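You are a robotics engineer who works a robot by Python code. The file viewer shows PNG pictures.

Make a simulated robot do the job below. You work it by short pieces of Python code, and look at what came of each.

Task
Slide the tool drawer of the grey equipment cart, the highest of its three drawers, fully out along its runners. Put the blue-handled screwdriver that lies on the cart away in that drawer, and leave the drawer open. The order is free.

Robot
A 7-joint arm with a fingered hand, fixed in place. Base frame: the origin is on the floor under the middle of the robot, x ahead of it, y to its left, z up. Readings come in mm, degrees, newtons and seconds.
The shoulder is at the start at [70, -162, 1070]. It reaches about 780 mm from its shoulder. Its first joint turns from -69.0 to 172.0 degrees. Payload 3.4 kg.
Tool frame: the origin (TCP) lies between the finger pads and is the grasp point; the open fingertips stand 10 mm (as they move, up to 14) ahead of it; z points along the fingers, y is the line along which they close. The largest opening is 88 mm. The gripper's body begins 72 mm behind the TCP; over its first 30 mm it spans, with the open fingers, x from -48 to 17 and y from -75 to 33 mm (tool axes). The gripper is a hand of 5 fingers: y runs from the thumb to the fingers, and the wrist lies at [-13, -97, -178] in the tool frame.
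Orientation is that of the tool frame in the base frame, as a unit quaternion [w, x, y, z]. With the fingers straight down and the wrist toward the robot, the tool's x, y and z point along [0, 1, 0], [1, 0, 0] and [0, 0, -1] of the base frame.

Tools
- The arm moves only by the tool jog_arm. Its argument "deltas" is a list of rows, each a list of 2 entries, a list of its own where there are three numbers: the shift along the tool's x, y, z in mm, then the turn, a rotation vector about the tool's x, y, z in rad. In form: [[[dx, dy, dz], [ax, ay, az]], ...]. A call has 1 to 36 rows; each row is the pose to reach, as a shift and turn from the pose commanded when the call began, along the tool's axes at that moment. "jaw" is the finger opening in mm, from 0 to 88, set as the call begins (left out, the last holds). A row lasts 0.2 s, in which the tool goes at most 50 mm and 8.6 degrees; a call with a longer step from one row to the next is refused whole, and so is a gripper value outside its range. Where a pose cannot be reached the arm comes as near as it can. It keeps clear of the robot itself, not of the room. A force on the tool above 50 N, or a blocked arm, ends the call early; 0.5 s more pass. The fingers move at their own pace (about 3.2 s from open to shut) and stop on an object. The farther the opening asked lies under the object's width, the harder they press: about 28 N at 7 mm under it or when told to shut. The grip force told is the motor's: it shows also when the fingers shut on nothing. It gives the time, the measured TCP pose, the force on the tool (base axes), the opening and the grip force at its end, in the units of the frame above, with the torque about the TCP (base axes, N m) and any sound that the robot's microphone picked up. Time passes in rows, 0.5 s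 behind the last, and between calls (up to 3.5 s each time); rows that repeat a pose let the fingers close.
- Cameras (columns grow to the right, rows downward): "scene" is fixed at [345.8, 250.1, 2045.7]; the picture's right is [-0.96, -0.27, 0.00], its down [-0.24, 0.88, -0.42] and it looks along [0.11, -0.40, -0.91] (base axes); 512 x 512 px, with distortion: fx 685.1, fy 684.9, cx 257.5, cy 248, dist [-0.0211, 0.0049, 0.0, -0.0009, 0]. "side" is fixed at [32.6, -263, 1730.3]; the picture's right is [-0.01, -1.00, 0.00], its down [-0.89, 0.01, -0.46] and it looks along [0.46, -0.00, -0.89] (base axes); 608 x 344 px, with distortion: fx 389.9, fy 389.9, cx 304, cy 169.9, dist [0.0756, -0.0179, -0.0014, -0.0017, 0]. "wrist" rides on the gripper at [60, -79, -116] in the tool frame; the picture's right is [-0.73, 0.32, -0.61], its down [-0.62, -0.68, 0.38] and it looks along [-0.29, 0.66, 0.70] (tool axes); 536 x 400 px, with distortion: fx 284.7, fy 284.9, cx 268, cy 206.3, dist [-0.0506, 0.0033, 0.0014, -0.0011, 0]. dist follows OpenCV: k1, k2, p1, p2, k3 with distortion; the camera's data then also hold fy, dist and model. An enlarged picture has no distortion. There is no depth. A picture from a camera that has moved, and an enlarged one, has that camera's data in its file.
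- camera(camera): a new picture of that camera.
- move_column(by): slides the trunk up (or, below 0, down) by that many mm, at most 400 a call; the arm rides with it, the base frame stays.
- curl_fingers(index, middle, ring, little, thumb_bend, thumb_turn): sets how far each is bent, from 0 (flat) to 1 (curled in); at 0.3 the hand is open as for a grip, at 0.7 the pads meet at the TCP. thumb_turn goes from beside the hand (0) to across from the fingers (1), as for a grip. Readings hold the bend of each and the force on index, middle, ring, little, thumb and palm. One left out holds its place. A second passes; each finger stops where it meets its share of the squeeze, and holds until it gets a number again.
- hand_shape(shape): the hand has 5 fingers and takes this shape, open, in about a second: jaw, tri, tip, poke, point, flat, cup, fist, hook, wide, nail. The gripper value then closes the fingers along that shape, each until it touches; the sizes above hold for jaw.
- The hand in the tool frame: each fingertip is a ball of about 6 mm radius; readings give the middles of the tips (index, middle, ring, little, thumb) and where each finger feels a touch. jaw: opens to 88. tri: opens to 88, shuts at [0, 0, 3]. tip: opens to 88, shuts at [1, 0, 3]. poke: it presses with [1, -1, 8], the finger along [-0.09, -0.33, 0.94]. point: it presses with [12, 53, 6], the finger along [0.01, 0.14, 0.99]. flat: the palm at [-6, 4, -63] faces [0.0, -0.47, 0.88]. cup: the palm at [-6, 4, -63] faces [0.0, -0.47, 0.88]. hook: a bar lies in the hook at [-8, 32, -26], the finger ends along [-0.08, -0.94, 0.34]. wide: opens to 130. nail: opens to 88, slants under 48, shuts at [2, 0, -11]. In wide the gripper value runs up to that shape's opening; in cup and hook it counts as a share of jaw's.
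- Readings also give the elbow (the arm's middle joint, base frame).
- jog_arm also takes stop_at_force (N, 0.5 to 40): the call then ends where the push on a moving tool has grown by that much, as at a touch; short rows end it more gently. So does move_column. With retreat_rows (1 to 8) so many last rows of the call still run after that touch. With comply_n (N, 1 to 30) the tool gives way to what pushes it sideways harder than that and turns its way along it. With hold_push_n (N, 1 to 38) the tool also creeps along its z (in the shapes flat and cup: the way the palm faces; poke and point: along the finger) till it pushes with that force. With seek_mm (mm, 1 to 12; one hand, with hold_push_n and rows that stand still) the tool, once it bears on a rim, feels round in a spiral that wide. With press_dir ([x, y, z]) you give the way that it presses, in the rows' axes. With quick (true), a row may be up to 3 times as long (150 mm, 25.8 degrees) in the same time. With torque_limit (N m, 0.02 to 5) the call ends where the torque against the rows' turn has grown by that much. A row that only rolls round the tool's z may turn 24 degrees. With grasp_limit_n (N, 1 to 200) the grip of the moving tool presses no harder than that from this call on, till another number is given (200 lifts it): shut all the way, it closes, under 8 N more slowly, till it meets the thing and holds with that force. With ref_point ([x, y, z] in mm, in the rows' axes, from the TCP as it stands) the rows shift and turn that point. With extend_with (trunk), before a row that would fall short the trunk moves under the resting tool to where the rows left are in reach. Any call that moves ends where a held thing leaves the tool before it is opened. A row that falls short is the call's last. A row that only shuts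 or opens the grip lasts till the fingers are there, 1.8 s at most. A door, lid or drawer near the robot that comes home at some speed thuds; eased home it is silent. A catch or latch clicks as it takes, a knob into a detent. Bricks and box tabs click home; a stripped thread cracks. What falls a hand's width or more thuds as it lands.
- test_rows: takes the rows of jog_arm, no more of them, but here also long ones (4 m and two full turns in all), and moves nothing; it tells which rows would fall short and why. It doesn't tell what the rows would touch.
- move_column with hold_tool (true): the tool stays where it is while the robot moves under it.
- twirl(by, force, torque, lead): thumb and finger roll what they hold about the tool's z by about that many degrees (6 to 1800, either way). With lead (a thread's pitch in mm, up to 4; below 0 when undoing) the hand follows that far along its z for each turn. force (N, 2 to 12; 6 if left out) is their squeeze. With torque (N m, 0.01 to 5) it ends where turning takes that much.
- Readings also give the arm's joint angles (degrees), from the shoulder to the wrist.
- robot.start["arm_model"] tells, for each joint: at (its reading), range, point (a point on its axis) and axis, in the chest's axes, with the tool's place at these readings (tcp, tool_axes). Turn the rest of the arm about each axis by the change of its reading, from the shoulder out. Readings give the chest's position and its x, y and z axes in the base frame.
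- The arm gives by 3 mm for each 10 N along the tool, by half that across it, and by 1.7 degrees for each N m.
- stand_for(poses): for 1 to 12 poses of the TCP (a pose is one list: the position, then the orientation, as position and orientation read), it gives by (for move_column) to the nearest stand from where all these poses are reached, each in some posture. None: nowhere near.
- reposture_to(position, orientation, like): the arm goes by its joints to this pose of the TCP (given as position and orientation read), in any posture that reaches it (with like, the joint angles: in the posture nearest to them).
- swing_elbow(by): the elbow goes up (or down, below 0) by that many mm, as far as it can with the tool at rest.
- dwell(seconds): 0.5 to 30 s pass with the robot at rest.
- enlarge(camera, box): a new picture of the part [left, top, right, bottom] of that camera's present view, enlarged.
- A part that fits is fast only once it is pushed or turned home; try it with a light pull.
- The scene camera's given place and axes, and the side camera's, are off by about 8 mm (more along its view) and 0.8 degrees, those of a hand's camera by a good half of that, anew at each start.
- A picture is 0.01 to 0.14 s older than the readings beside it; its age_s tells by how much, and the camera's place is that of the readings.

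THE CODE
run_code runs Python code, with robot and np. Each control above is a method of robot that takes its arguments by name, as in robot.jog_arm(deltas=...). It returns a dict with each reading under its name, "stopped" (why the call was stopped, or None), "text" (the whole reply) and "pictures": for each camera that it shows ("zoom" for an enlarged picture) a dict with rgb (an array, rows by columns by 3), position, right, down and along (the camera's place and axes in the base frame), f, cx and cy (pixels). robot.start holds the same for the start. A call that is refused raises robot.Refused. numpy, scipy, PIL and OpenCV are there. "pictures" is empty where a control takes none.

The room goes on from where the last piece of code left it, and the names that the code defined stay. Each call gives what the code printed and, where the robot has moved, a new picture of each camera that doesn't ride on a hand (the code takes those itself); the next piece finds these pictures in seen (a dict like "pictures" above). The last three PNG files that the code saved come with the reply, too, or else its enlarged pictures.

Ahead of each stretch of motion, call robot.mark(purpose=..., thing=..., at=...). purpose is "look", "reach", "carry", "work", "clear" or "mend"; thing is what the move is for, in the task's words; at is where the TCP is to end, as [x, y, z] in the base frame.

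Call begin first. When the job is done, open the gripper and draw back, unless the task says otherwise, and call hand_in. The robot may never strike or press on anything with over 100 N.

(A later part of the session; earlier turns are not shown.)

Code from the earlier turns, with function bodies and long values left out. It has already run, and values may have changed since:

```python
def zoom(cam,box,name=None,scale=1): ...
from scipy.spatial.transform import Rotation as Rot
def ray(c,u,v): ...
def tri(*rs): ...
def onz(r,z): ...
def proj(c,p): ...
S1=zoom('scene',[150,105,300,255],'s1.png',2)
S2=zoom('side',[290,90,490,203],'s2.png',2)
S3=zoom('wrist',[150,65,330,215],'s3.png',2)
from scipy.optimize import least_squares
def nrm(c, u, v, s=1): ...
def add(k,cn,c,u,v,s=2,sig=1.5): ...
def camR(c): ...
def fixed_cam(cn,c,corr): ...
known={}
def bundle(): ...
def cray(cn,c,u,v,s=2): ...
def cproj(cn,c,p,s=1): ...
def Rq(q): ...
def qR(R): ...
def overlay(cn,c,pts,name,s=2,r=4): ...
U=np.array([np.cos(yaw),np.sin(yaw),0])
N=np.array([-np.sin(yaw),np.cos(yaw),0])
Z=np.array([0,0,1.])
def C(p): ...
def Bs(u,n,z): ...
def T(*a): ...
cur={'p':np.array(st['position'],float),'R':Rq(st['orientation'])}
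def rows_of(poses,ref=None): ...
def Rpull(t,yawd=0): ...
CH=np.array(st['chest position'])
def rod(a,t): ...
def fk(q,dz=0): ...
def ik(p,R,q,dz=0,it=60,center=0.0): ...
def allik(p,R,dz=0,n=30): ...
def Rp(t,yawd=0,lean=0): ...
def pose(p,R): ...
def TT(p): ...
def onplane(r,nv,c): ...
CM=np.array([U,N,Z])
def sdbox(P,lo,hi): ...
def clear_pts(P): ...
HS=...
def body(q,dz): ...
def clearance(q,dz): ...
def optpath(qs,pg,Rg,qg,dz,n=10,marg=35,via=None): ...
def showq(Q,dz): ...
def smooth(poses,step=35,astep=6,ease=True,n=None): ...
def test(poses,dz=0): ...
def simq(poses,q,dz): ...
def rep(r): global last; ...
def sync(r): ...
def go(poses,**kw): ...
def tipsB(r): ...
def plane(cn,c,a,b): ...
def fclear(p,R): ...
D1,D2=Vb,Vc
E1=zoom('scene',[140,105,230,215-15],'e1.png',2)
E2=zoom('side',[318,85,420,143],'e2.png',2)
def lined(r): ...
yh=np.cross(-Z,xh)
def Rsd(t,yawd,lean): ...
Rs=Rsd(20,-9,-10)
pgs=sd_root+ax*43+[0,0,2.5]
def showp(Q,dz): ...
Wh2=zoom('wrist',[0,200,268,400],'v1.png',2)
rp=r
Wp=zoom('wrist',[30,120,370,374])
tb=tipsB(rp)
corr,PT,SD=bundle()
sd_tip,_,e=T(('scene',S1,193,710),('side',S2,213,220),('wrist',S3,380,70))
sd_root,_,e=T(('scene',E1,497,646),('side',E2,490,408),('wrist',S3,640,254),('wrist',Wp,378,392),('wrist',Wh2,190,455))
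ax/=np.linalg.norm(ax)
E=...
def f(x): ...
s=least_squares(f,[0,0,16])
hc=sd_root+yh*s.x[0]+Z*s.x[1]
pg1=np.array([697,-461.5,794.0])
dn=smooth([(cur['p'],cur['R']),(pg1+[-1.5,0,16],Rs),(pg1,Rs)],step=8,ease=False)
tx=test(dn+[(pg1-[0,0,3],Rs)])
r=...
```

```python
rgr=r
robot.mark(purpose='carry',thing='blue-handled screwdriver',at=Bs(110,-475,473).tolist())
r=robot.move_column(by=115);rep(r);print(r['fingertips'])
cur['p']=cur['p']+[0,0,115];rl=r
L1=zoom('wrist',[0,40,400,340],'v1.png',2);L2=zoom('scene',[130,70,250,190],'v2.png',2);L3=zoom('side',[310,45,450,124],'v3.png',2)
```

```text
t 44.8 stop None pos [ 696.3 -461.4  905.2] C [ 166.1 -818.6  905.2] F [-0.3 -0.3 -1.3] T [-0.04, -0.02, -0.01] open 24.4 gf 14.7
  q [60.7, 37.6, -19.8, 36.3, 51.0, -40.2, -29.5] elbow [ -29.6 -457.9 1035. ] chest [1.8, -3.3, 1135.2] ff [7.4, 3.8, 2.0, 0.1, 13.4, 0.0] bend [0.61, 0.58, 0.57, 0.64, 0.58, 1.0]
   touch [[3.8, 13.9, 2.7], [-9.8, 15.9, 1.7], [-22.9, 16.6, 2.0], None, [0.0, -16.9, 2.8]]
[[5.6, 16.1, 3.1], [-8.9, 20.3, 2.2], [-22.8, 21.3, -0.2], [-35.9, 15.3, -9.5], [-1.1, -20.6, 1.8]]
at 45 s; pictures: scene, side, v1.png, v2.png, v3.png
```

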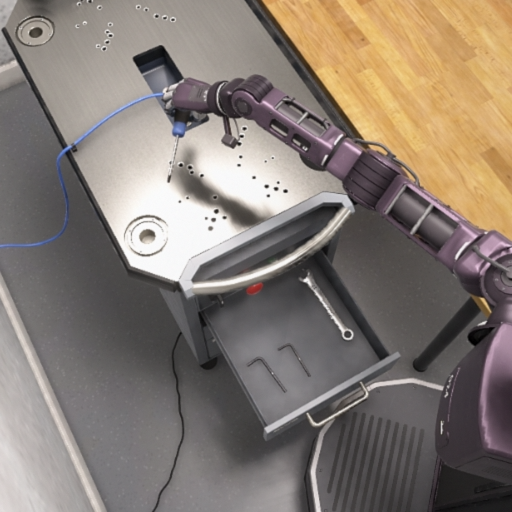

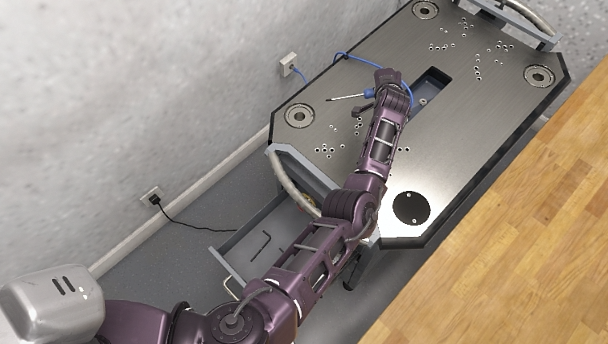

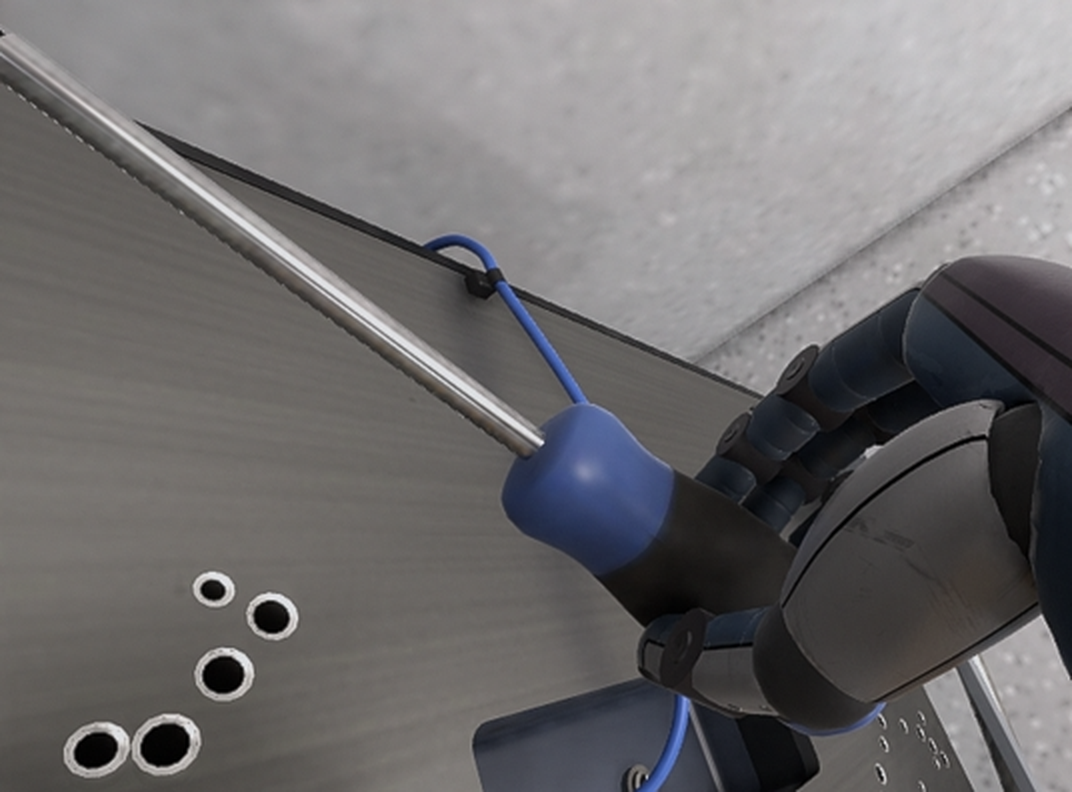

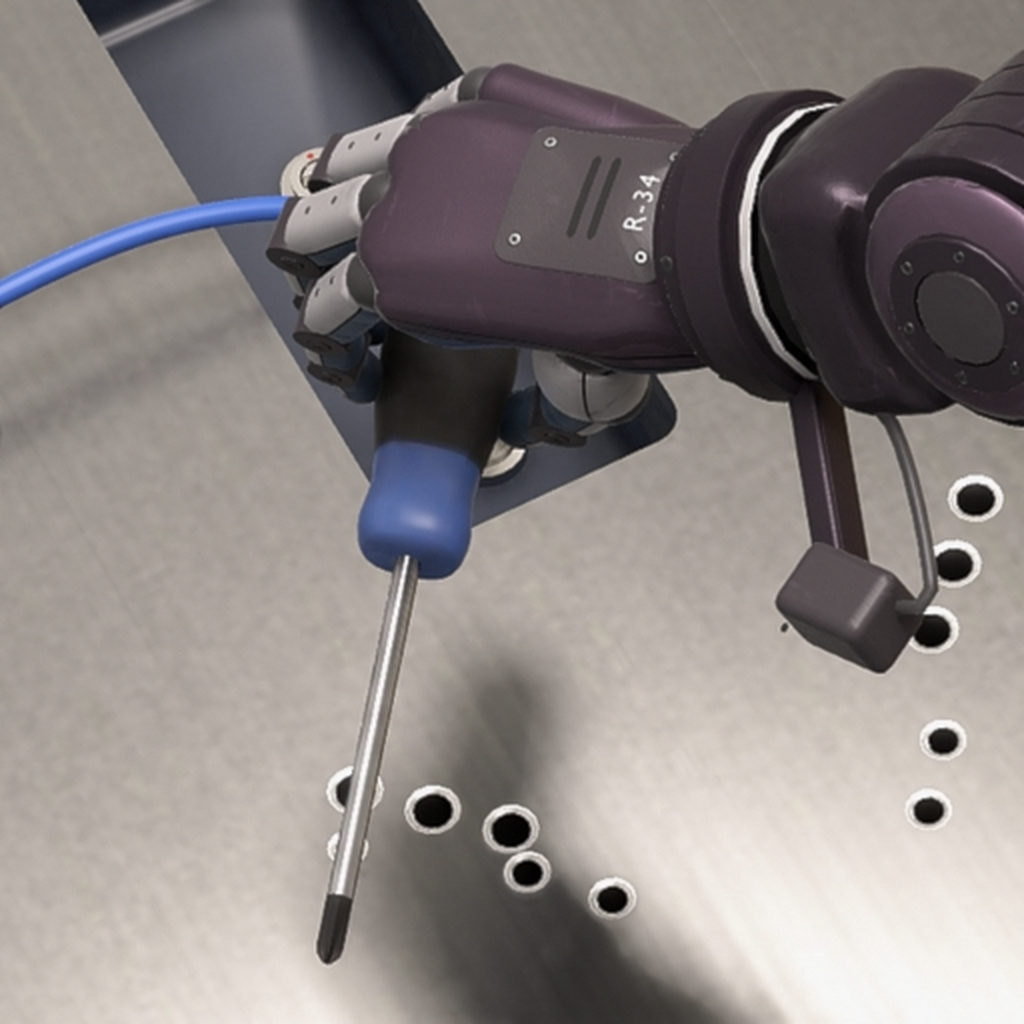

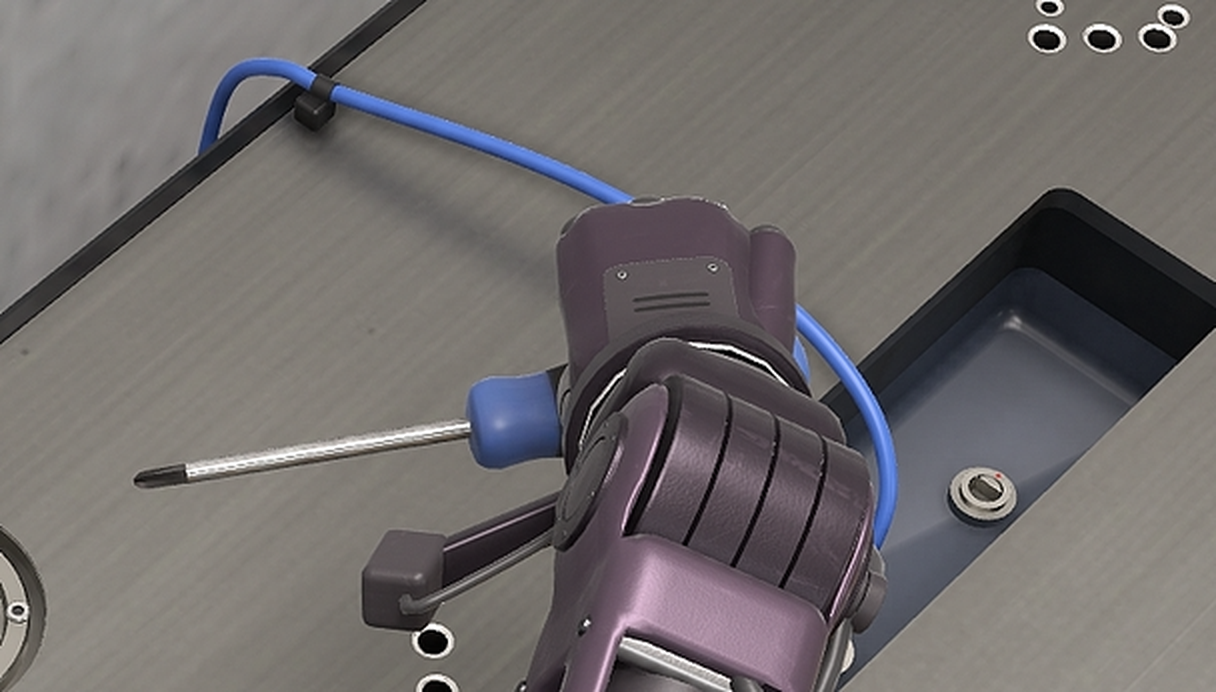

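```python
tp,_,e=T(('scene',L2,329,962),('side',L3,135,480));rt,_,e2=T(('scene',L2,406,560),('side',L3,470,428),('wrist',L1,533,445));print(tp,e,rt,e2)
Rm=Rq(rl['orientation']);pm=np.array(rl['position'])
tipT=Rm.T@(tp-pm);rootT=Rm.T@(rt-pm);axT=(rootT-tipT)/np.linalg.norm(rootT-tipT);buttT=rootT+axT*103;print(tipT,rootT,buttT)
print('spanner',[C(onz(cray('scene',D1,*a),458)) for a in [(520,225),(545,255),(580,280),(650,375),(738,510)]],[C(onz(cray('side',D2,*a),458)) for a in [(763,280),(755,310)]])
print('keys',[T(('scene',D1,*a),('side',D2,*b))[1] for a,b in [((279,658),(440,186)),((429,582),(515,265)),((484,555),(541,294)),((464,786),(386,322))]])
d=C(tp-rt);ang=np.degrees(np.arctan2(d[1],d[0]));print(ang)
Rpl=Rot.from_rotvec([0,0,np.radians(7-ang)]).as_matrix()@Rs
ZF=453.5
ppl=Bs(113,-472,ZF+17.4)
print('tip',C(ppl+Rpl@tipT),'butt',C(ppl+Rpl@buttT))
HS_hand=HS.copy() if len(HS)==14 else HS_hand
HS=np.r_[HS_hand,[np.r_[tipT,4],np.r_[(tipT+rootT)/2,4],np.r_[rootT,14],np.r_[buttT-axT*10,17]]]
def body(q,dz):
    p,R,pts,_=fk(q,dz)
    P=[p+R@h[:3] for h in HS]+[pts[5]+(pts[3]-pts[5])*s for s in (.25,.5,.75,1)]+[pts[3]+(pts[1]-pts[3])*s for s in (.25,.5)]
    return np.array(P),np.r_[HS[:,3],42,42,45,55,50,50],p,R,pts
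_cp=clear_pts if '_cp' not in globals() else _cp
def clear_pts(P):
    D=_cp(P);D.pop('drawer',None);Pc=P@CM.T
    D['dfront']=sdbox(Pc,[-52,-257,440],[292,-240,558]);D['dL']=sdbox(Pc,[273,-560,445],[283,-250,530]);D['dR']=sdbox(Pc,[-43,-560,445],[-33,-250,530])
    return D
dz=rl['chest position'][2]-CH[2];qn=np.array(rl['joint angles'])
DROP=65
pend=ppl+[0,0,DROP+22]+N*3
qg,e,_=ik(pend,Rpl,[0,15,-20,60,-60,-40,110],dz);print(qg,e)
via=np.array([qn+(qg-qn)*s+np.sin(np.pi*s)*np.array([-35,10,0,85,0,-20,0]) for s in np.linspace(0,1,15)[1:]])
Q3,c=optpath(qn,pend,Rpl,qg,dz,n=14,marg=42,via=via);print(c);showp(Q3,dz)
showp(simq([(pend-[0,0,DROP],Rpl),(ppl,Rpl)],Q3[-1],dz-DROP),dz-DROP)
```

```text
[ 675.8 -317.6  889.9] [0.1, 0.1] [ 689.2 -417.8  898.9] [0.6, 1.5, 1.1]
[143.7 -20.5 -16.3] [43.8 -7.6 -3.7] [-57.6   5.5   9. ]
spanner [array([  28.2, -548. ,  458. ]), array([  25.5, -527.8,  458. ]), array([  16.9, -507.5,  458. ]), array([  12.4, -446.9,  458. ]), array([  11.1, -366.1,  458. ])] [array([  24.7, -530.1,  458. ]), array([  14., -510.,  458.])]
keys [array([ 244.3, -413.6,  454.8]), array([ 161.6, -411.4,  452.6]), array([ 131.8, -409.2,  456.2]), array([ 197.1, -317. ,  452.9])]
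52.62782719662884
tip [ 257.  -453.   455.5] butt [  54.8 -477.9  473.8]
[  0.4   7.7 -19.9  66.9 -57.6 -60.7  91.7] 0.021602651717406267
31405.807406760057
[ 61.  38. -20.  36.  51. -40. -30.] tcp [ 167. -818.  909.] el [ -29. -456. 1036.] tyl [ 20.  47. -10.] top (106, 16) tab 265
[ 48.  40. -15.  57.  41. -47. -16.] tcp [ 167. -781.  898.] el [ -59. -441.  994.] tyl [ 19.  47. -11.] top (94, 14) tab 214
[ 37.  40. -11.  75.  31. -52.  -4.] tcp [ 166. -738.  888.] el [ -85. -420.  960.] tyl [ 19.  47. -13.] top (80, 14) tab 172
[ 27.  39.  -8.  91.  21. -57.   7.] tcp [ 164. -692.  879.] el [-106. -396.  932.] tyl [ 20.  45. -14.] frame (64, 14) tab 138
[ 18.  38.  -7. 104.  11. -62.  16.] tcp [ 160. -644.  870.] el [-125. -369.  909.] tyl [ 21.  43. -16.] frame (51, 14) tab 109
[ 10.  36.  -8. 116.  -0. -66.  24.] tcp [ 154. -594.  862.] el [-141. -340.  891.] tyl [ 24.  41. -17.] bar (42, 14) tab 85
[  2.  34. -11. 125. -12. -70.  31.] tcp [ 147. -543.  854.] el [-156. -309.  876.] tyl [ 26.  39. -18.] frame (43, 16) tab 66
[ -5.  31. -16. 133. -24. -73.  37.] tcp [ 139. -492.  847.] el [-170. -275.  865.] tyl [ 29.  37. -17.] bar (41, 16) tab 52
[-12.  28. -22. 137. -38. -75.  43.] tcp [ 129. -444.  832.] el [-184. -239.  859.] tyl [ 30.  35. -17.] bar (40, 17) tab 44
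[-18.  26. -28. 134. -48. -75.  52.] tcp [ 119. -399.  793.] el [-196. -204.  857.] tyl [ 29.  30. -14.] bar (38, 17) tab 42
[-16.  27. -33. 124. -50. -75.  64.] tcp [ 117. -398.  737.] el [-194. -213.  857.] tyl [ 26.  26. -13.] bar (41, 1) tab 42
[-12.  28. -37. 112. -49. -75.  75.] tcp [ 115. -411.  686.] el [-181. -231.  855.] tyl [ 25.  22. -12.] table (41, 21) tab 41
[ -6.  25. -38.  98. -47. -75.  83.] tcp [ 116. -432.  642.] el [-150. -239.  846.] tyl [ 23.  15. -11.] table (41, 21) tab 41
[ -2.  20. -37.  84. -47. -72.  91.] tcp [ 115. -451.  599.] el [-118. -238.  839.] tyl [ 22.   8. -11.] estop (42, 4) tab 53
[  4.  15. -35.  67. -47. -69.  98.] tcp [ 112. -469.  558.] el [ -79. -242.  835.] tyl [ 20.   1. -10.] dL (17, 14) tab 80
[  4.  15. -35.  67. -47. -69.  98.] tcp [ 113. -469.  493.] el [ -78. -243.  770.] tyl [ 20.   1. -10.] dL (12, 14) tab 59
[  7.  13. -36.  57. -49. -65. 104.] tcp [ 113. -472.  471.] el [ -60. -244.  770.] tyl [ 20.   1. -10.] dL (12, 14) tab 77
at 45 s; pictures: none, as the robot has not moved
```

```python
Rpl=Rot.from_rotvec([0,0,np.radians(7-ang)]).as_matrix()@Rs@Rot.from_rotvec([0,np.radians(1.0),0]).as_matrix()
ppl=Bs(107,-472,ZF+17.4);pend=ppl+[0,0,DROP+22]+N*3
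print('tip',C(ppl+Rpl@tipT),'butt',C(ppl+Rpl@buttT))
wp=[fk(q,dz)[:2] for q in Q3[1:-1]]
wp=[(p-U*5*(i/len(wp))**2,R) for i,(p,R) in enumerate(wp)]
carry=smooth([(cur['p'],cur['R'])]+wp+[(pend,Rpl)],step=30,astep=5)
print(len(carry),test(carry+[(ppl+[0,0,DROP-8],Rpl)]))
showp(simq(carry,qn,dz)[::2],dz)
```

```text
tip [ 251.1 -452.1  457.9] butt [  48.8 -478.3  472.9]
26 every row is in reach
[ 58.  39. -20.  42.  49. -41. -25.] tcp [ 167. -809.  904.] el [ -38. -453. 1025.] tyl [ 20.  47. -10.] top (101, 16) tab 251
[ 44.  43. -20.  66.  39. -47.  -5.] tcp [ 167. -761.  894.] el [ -83. -437.  988.] tyl [ 19.  47. -12.] top (88, 14) tab 197
[ 31.  45. -17.  87.  26. -53.  12.] tcp [ 165. -705.  881.] el [-118. -414.  958.] tyl [ 19.  46. -14.] frame (68, 14) tab 157
[ 20.  44. -14. 103.  13. -60.  24.] tcp [ 160. -648.  871.] el [-140. -387.  932.] tyl [ 21.  44. -16.] frame (52, 14) tab 125
[ 10.  41. -13. 116.  -0. -66.  31.] tcp [ 154. -592.  861.] el [-155. -354.  907.] tyl [ 24.  41. -17.] bar (42, 14) tab 96
[  2.  36. -14. 127. -14. -72.  36.] tcp [ 145. -535.  853.] el [-166. -315.  883.] tyl [ 27.  39. -18.] frame (44, 16) tab 71
[ -7.  31. -18. 135. -27. -75.  40.] tcp [ 135. -479.  845.] el [-176. -270.  865.] tyl [ 29.  36. -17.] bar (42, 3) tab 52
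[-15.  26. -23. 137. -41. -74.  44.] tcp [ 123. -426.  822.] el [-188. -217.  855.] tyl [ 30.  33. -16.] bar (37, 17) tab 40
[-21.  22. -26. 132. -50. -71.  52.] tcp [ 116. -395.  777.] el [-194. -179.  854.] tyl [ 28.  29. -14.] bar (38, 17) tab 39
[-20.  19. -25. 120. -52. -66.  61.] tcp [ 113. -401.  718.] el [-185. -172.  849.] tyl [ 26.  25. -12.] table (35, 21) tab 35
[-16.  16. -23. 106. -54. -63.  69.] tcp [ 112. -421.  664.] el [-158. -173.  839.] tyl [ 24.  19. -12.] table (31, 21) tab 31
[-10.  11. -20.  89. -56. -62.  79.] tcp [ 112. -446.  612.] el [-118. -182.  830.] tyl [ 22.  10. -11.] table (47, 21) tab 47
[ -3.   8. -18.  72. -58. -59.  89.] tcp [ 108. -465.  567.] el [ -82. -196.  827.] tyl [20.  3. -9.] dL (28, 14) tab 74
at 45 s; pictures: scene, side
```

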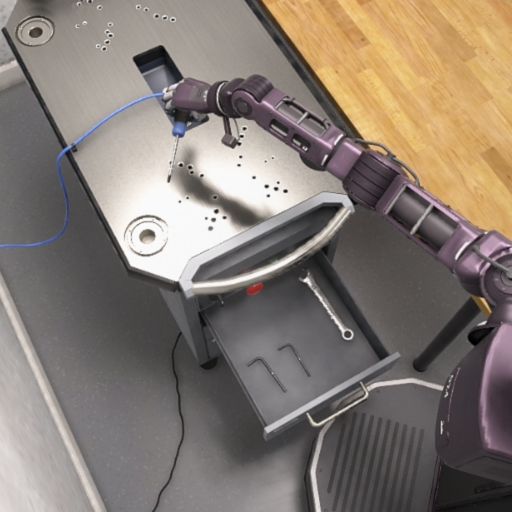

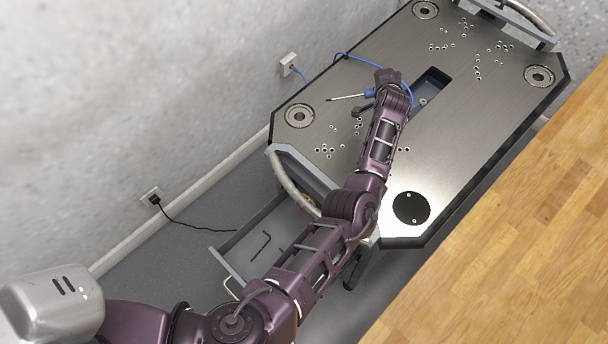

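```python
robot.mark(purpose='carry',thing='blue-handled screwdriver',at=ppl.tolist())
r=go(carry);rc=r
dzc=r['chest position'][2]-CH[2]
print(clearance(np.array(r['joint angles']),dzc-DROP))
M1=zoom('wrist',[0,0,536,400],'v1.png',2);M2=zoom('scene',[190,230,400,440],'v2.png',2);M3=zoom('side',[200,190,400,344],'v3.png',2)
```

```text
t 51.1 stop None pos [ 406.6 -257.5  559.2] C [ 105.4 -469.6  559.2] F [-0.   0.1 -0.9] T [-0.04, -0.02, -0.04] open 24.1 gf 14.5
  q [-0.7, 10.0, -21.7, 69.1, -55.4, -61.0, 92.6] elbow [ -77.3 -209.5  832.5] chest [-0.1, -2.3, 1134.6] ff [7.8, 4.1, 1.6, 0.0, 13.2, 0.0] bend [0.61, 0.58, 0.57, 0.64, 0.57, 1.0]
   touch [[4.2, 13.5, 2.7], [-9.5, 16.0, 3.1], [-23.4, 17.2, 2.6], None, [-0.7, -16.5, 2.6]]
   joints allow a turn about the tool's z of [90.0, -110.0]
  err [-0.7 -1.5  1.3] [0.2 0.1 0.2]
{'table': (57, 21), 'top': (192, 9), 'frame': (160, 9), 'body': (44, 4), 'bar': (153, 9), 'estop': (52, 5), 'switch': (111, 5), 'green': (60, 6), 'dfront': (40, 13), 'dL': (19, 14), 'dR': (74, 17)}
at 51 s; pictures: scene, side, v1.png, v2.png, v3.png
```

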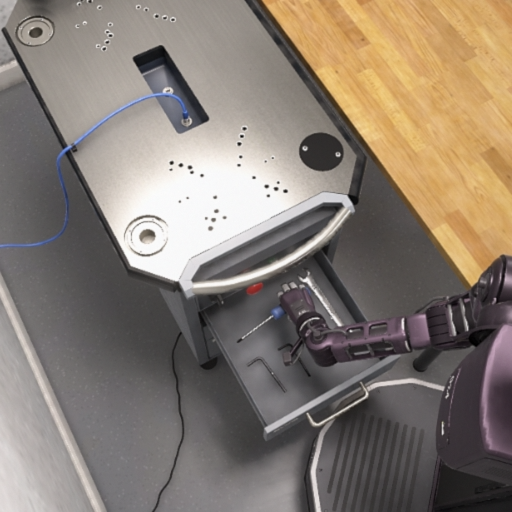

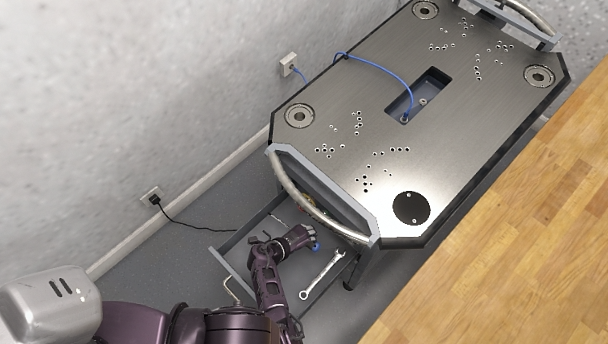

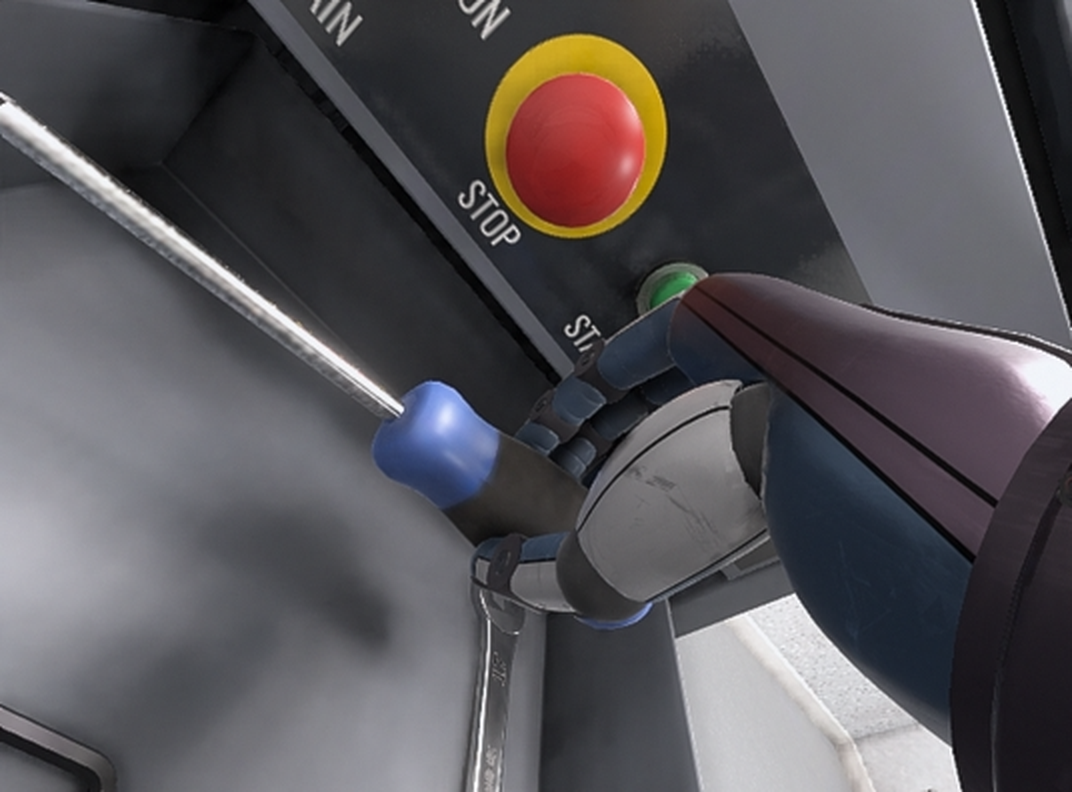

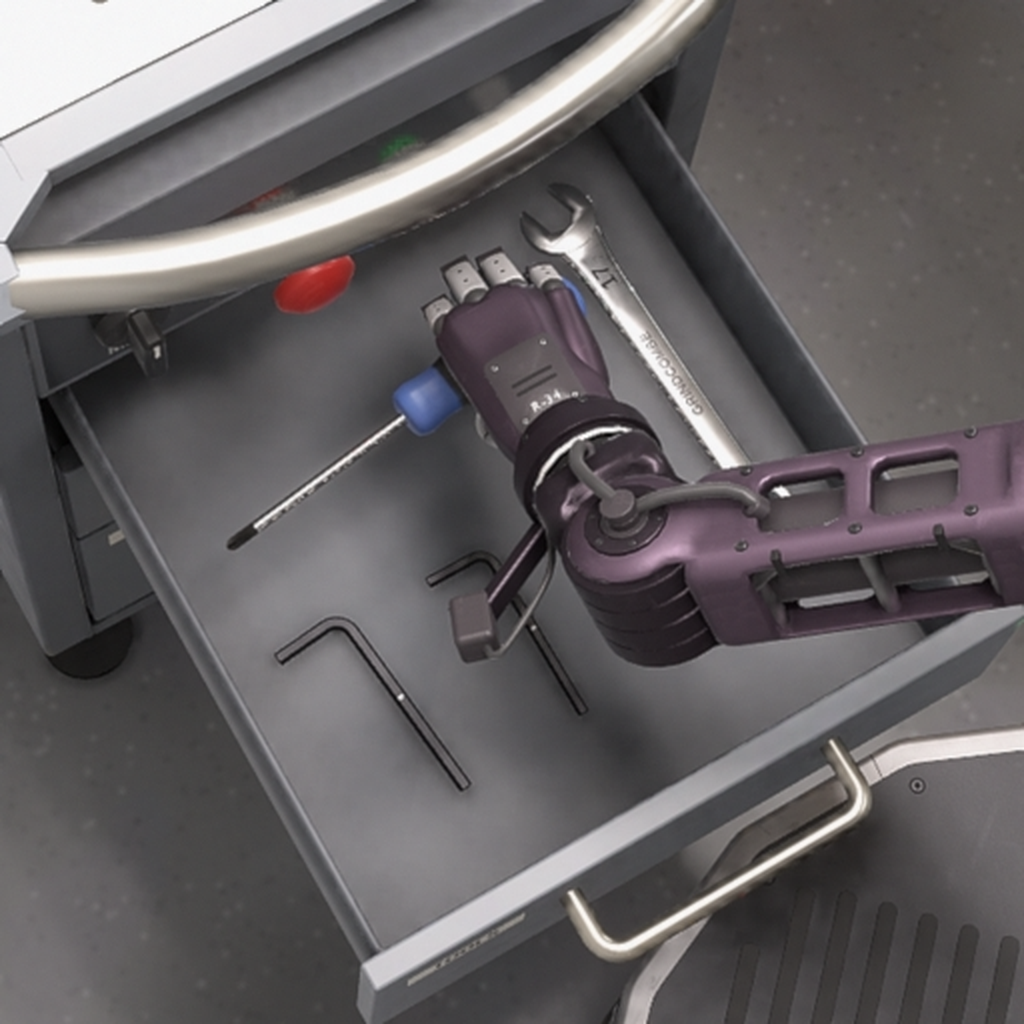

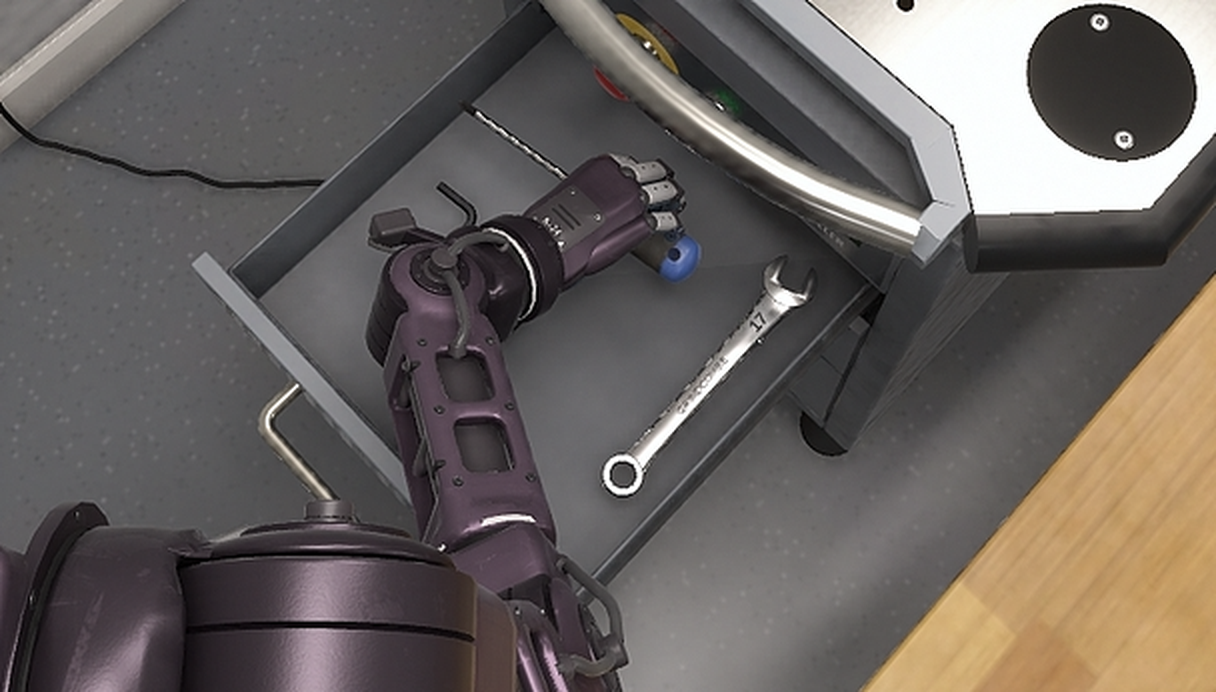

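```python
a=T(('scene',M2,484,555),('wrist',M1,100,770),('side',D2,541,294));b=T(('scene',M2,603,275),('wrist',M1,500,668),('side',M3,759,321));print(a[1:],b[1:])
if 448<a[1][2]<468:
    r=robot.move_column(by=-DROP);rep(r);cur['p']=cur['p']-[0,0,DROP]
    dzc=r['chest position'][2]-CH[2]
    dn=[(cur['p']+(ppl-[0,0,10]-cur['p'])*s,Rpl) for s in np.linspace(0,1,12)[1:]]
    tx=test(dn);print(tx);showp(simq(dn[-1:],np.array(r['joint angles']),dzc),dzc)
    if tx.startswith('every'):
        r=go(dn,stop_at_force=2.5);print(r['fingertips'])
        M1=zoom('wrist',[0,0,536,400],'v1.png',2);M2=zoom('scene',[215,265,345,395],'v2.png',2);M3=zoom('side',[250,205,370,273],'v3.png',2)
```

```text
(array([ 132.7, -410.3,  452.4]), [2.3, 1.7, 0.8]) (array([   5.9, -504.6,  459.6]), [1.0, 0.2, 1.2])
t 52.5 stop None pos [ 407.9 -257.2  493.3] C [ 106.6 -470.3  493.3] F [-0.6 -0.1 -0.4] T [-0.01, 0.05, 0.03] open 24.1 gf 14.7
  q [-0.6, 10.0, -21.8, 69.0, -55.3, -61.1, 92.6] elbow [ -81.5 -210.   764.1] chest [0.4, -1.7, 1069.0] ff [7.8, 4.1, 1.4, 0.0, 13.2, 0.1] bend [0.61, 0.58, 0.57, 0.64, 0.57, 1.0]
   touch [[4.2, 12.8, 3.4], [-10.0, 15.0, 2.7], [-22.9, 17.5, 2.1], None, [-0.6, -16.9, 3.0]]
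every row is in reach
[  4.   8. -23.  55. -60. -57. 102.] tcp [ 107. -472.  461.] el [ -55. -221.  764.] tyl [20.  1. -9.] dL (18, 14) tab 82
t 55.0 stop stopped in row 10: the force on the tool changed by as much as was asked; the commanded pose now lies on the row's line, as far along as the tool got pos [ 409.2 -258.7  469.3] C [ 106.4 -472.3  469.3] F [-0.1  1.   0.1] T [-0.02, 0.01, 0.0] open 23.5 gf 14.9
  q [2.5, 8.7, -22.6, 59.4, -58.4, -57.9, 98.9] elbow [ -59.9 -216.6  766.3] chest [0.3, -1.5, 1068.9] ff [7.3, 5.0, 1.3, 0.0, 14.0, 0.0] bend [0.6, 0.58, 0.57, 0.64, 0.57, 1.0]
   touch [[4.9, 12.7, 3.5], [-10.1, 15.3, 1.9], [-24.5, 17.3, 1.8], None, [0.2, -16.8, 2.6]]
   joints allow a turn about the tool's z of [50.0, -110.0]
   stopped in row 10 the force on the tool changed by as much as was asked; the commanded pose now lies on the row's line, as far along as the tool got
  err [-0.2 -0.6  8.4] [0.2 0.1 0.2]
[[5.7, 17.2, 4.0], [-9.8, 20.3, 3.1], [-24.0, 21.3, -0.1], [-35.9, 15.3, -9.5], [-0.3, -19.9, 1.9]]
at 55 s; pictures: scene, side, v1.png, v2.png, v3.png
```

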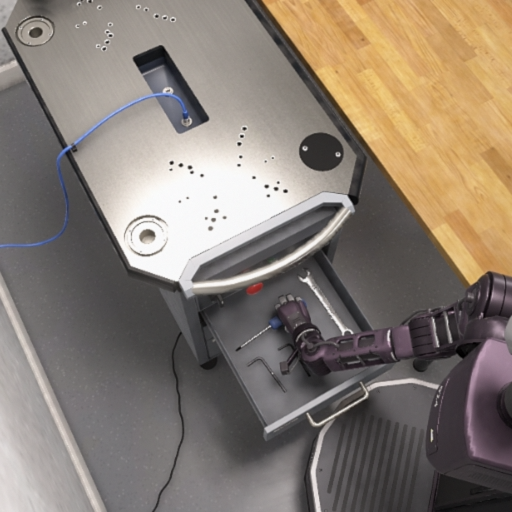

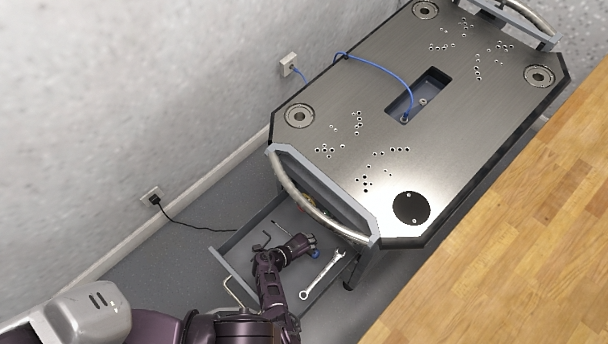

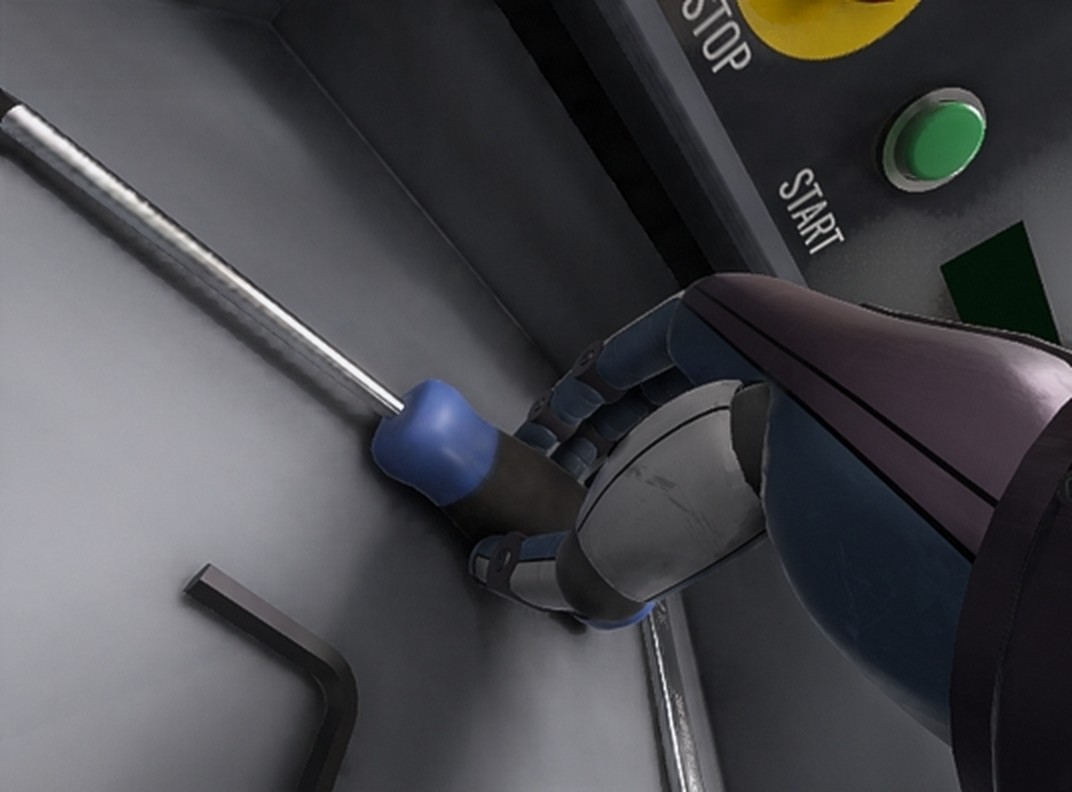

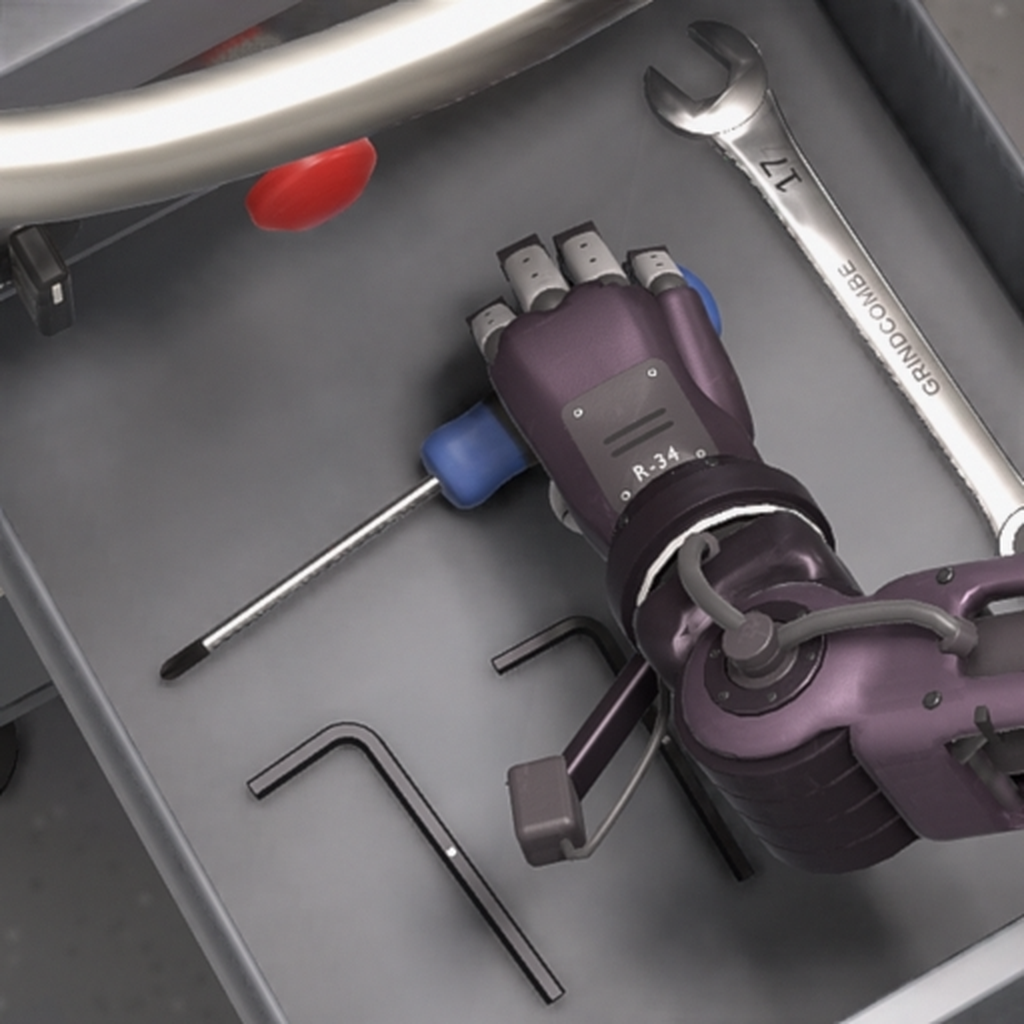

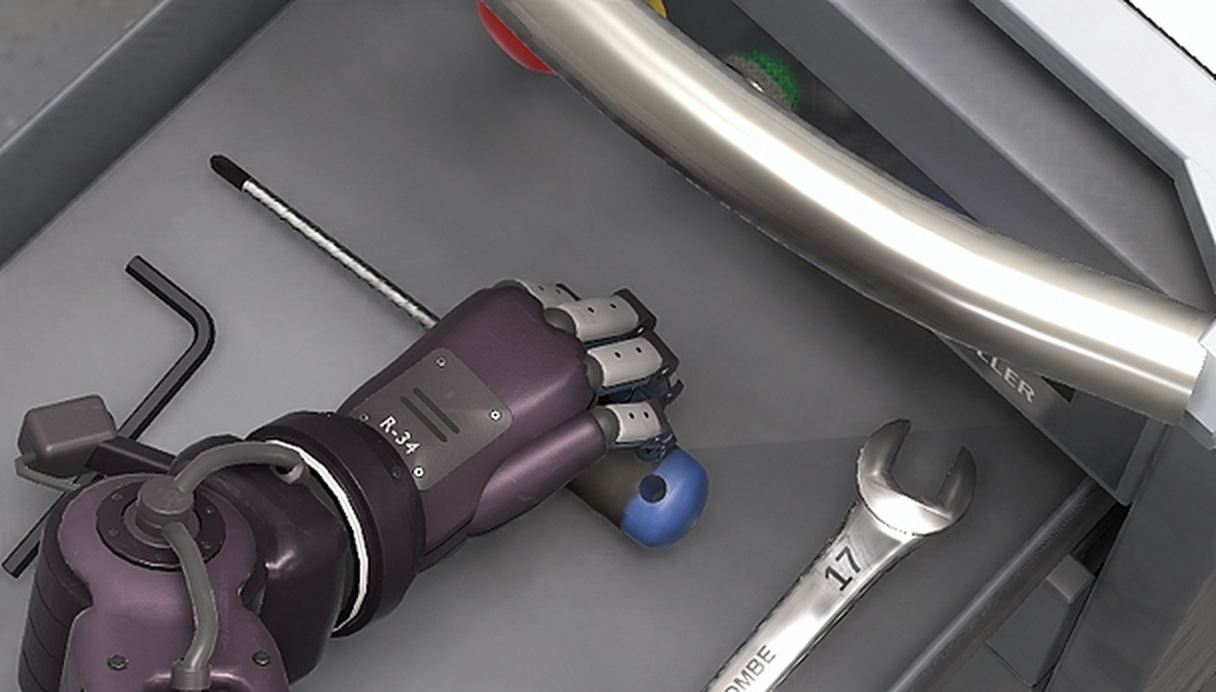

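```python
p0=cur['p'].copy();R0=cur['R'].copy()
UP=170
print([clearance(np.array(r['joint angles']),dzc+h) for h in (110,UP)])
robot.mark(purpose='clear',thing='blue-handled screwdriver',at=(p0+[0,0,UP+10]).tolist())
r=go([(p0+[0,0,h],R0) for h in (0,0.5,1.5,2.5,5,10)],jaw=46);print(r['fingertips'])
M1=zoom('wrist',[0,0,536,400],'v1.png',2)
if max(r['finger forces'])<0.8:
    r=robot.move_column(by=UP);rep(r)
M2=zoom('scene',[190,230,400,440],'v2.png',2);M3=zoom('side',[200,190,400,344],'v3.png',2)
```

```text
[{'table': (117, 21), 'top': (129, 6), 'frame': (86, 9), 'body': (42, 4), 'bar': (70, 9), 'estop': (36, 5), 'switch': (66, 15), 'green': (34, 4), 'dfront': (112, 12), 'dL': (39, 14), 'dR': (88, 17)}, {'table': (161, 21), 'top': (97, 4), 'frame': (43, 6), 'body': (42, 4), 'bar': (20, 9), 'estop': (34, 0), 'switch': (61, 14), 'green': (39, 1), 'dfront': (160, 12), 'dL': (95, 14), 'dR': (128, 17)}]
t 57.5 stop None pos [ 408.8 -258.6  480.2] C [ 106.2 -471.9  480.2] F [0.8 0.8 0.3] T [0.0, 0.03, 0.01] open 47.4 gf 0.0
  q [0.9, 9.4, -21.9, 64.0, -56.9, -59.1, 95.9] elbow [ -69.9 -213.3  762.7] chest [0.3, -1.7, 1068.9] ff [0.0, 0.0, 0.1, 0.0, 0.0, 0.1] bend [0.49, 0.49, 0.49, 0.49, 0.49, 1.0]
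   joints allow a turn about the tool's z of [70.0, -110.0]
  err [-0.4  0.1  0.9] [-0.1 -0.1 -0.1]
[[4.4, 29.5, 4.3], [-9.5, 28.5, 3.0], [-23.2, 31.0, -0.3], [-36.3, 31.1, -11.2], [0.1, -30.2, 2.0]]
t 60.1 stop None pos [ 407.7 -258.1  649.1] C [ 105.8 -470.8  649.1] F [-0.   0.3  0.6] T [-0.03, 0.01, -0.02] open 46.8 gf 0.0
  q [1.0, 9.3, -21.9, 63.8, -57.1, -59.0, 96.0] elbow [ -73.  -215.2  932.7] chest [-0.5, -0.8, 1239.6] ff [0.0, 0.0, 0.0, 0.1, 0.0, 0.0] bend [0.49, 0.49, 0.49, 0.49, 0.5, 1.0]
at 60 s; pictures: scene, side, v1.png, v2.png, v3.png
```

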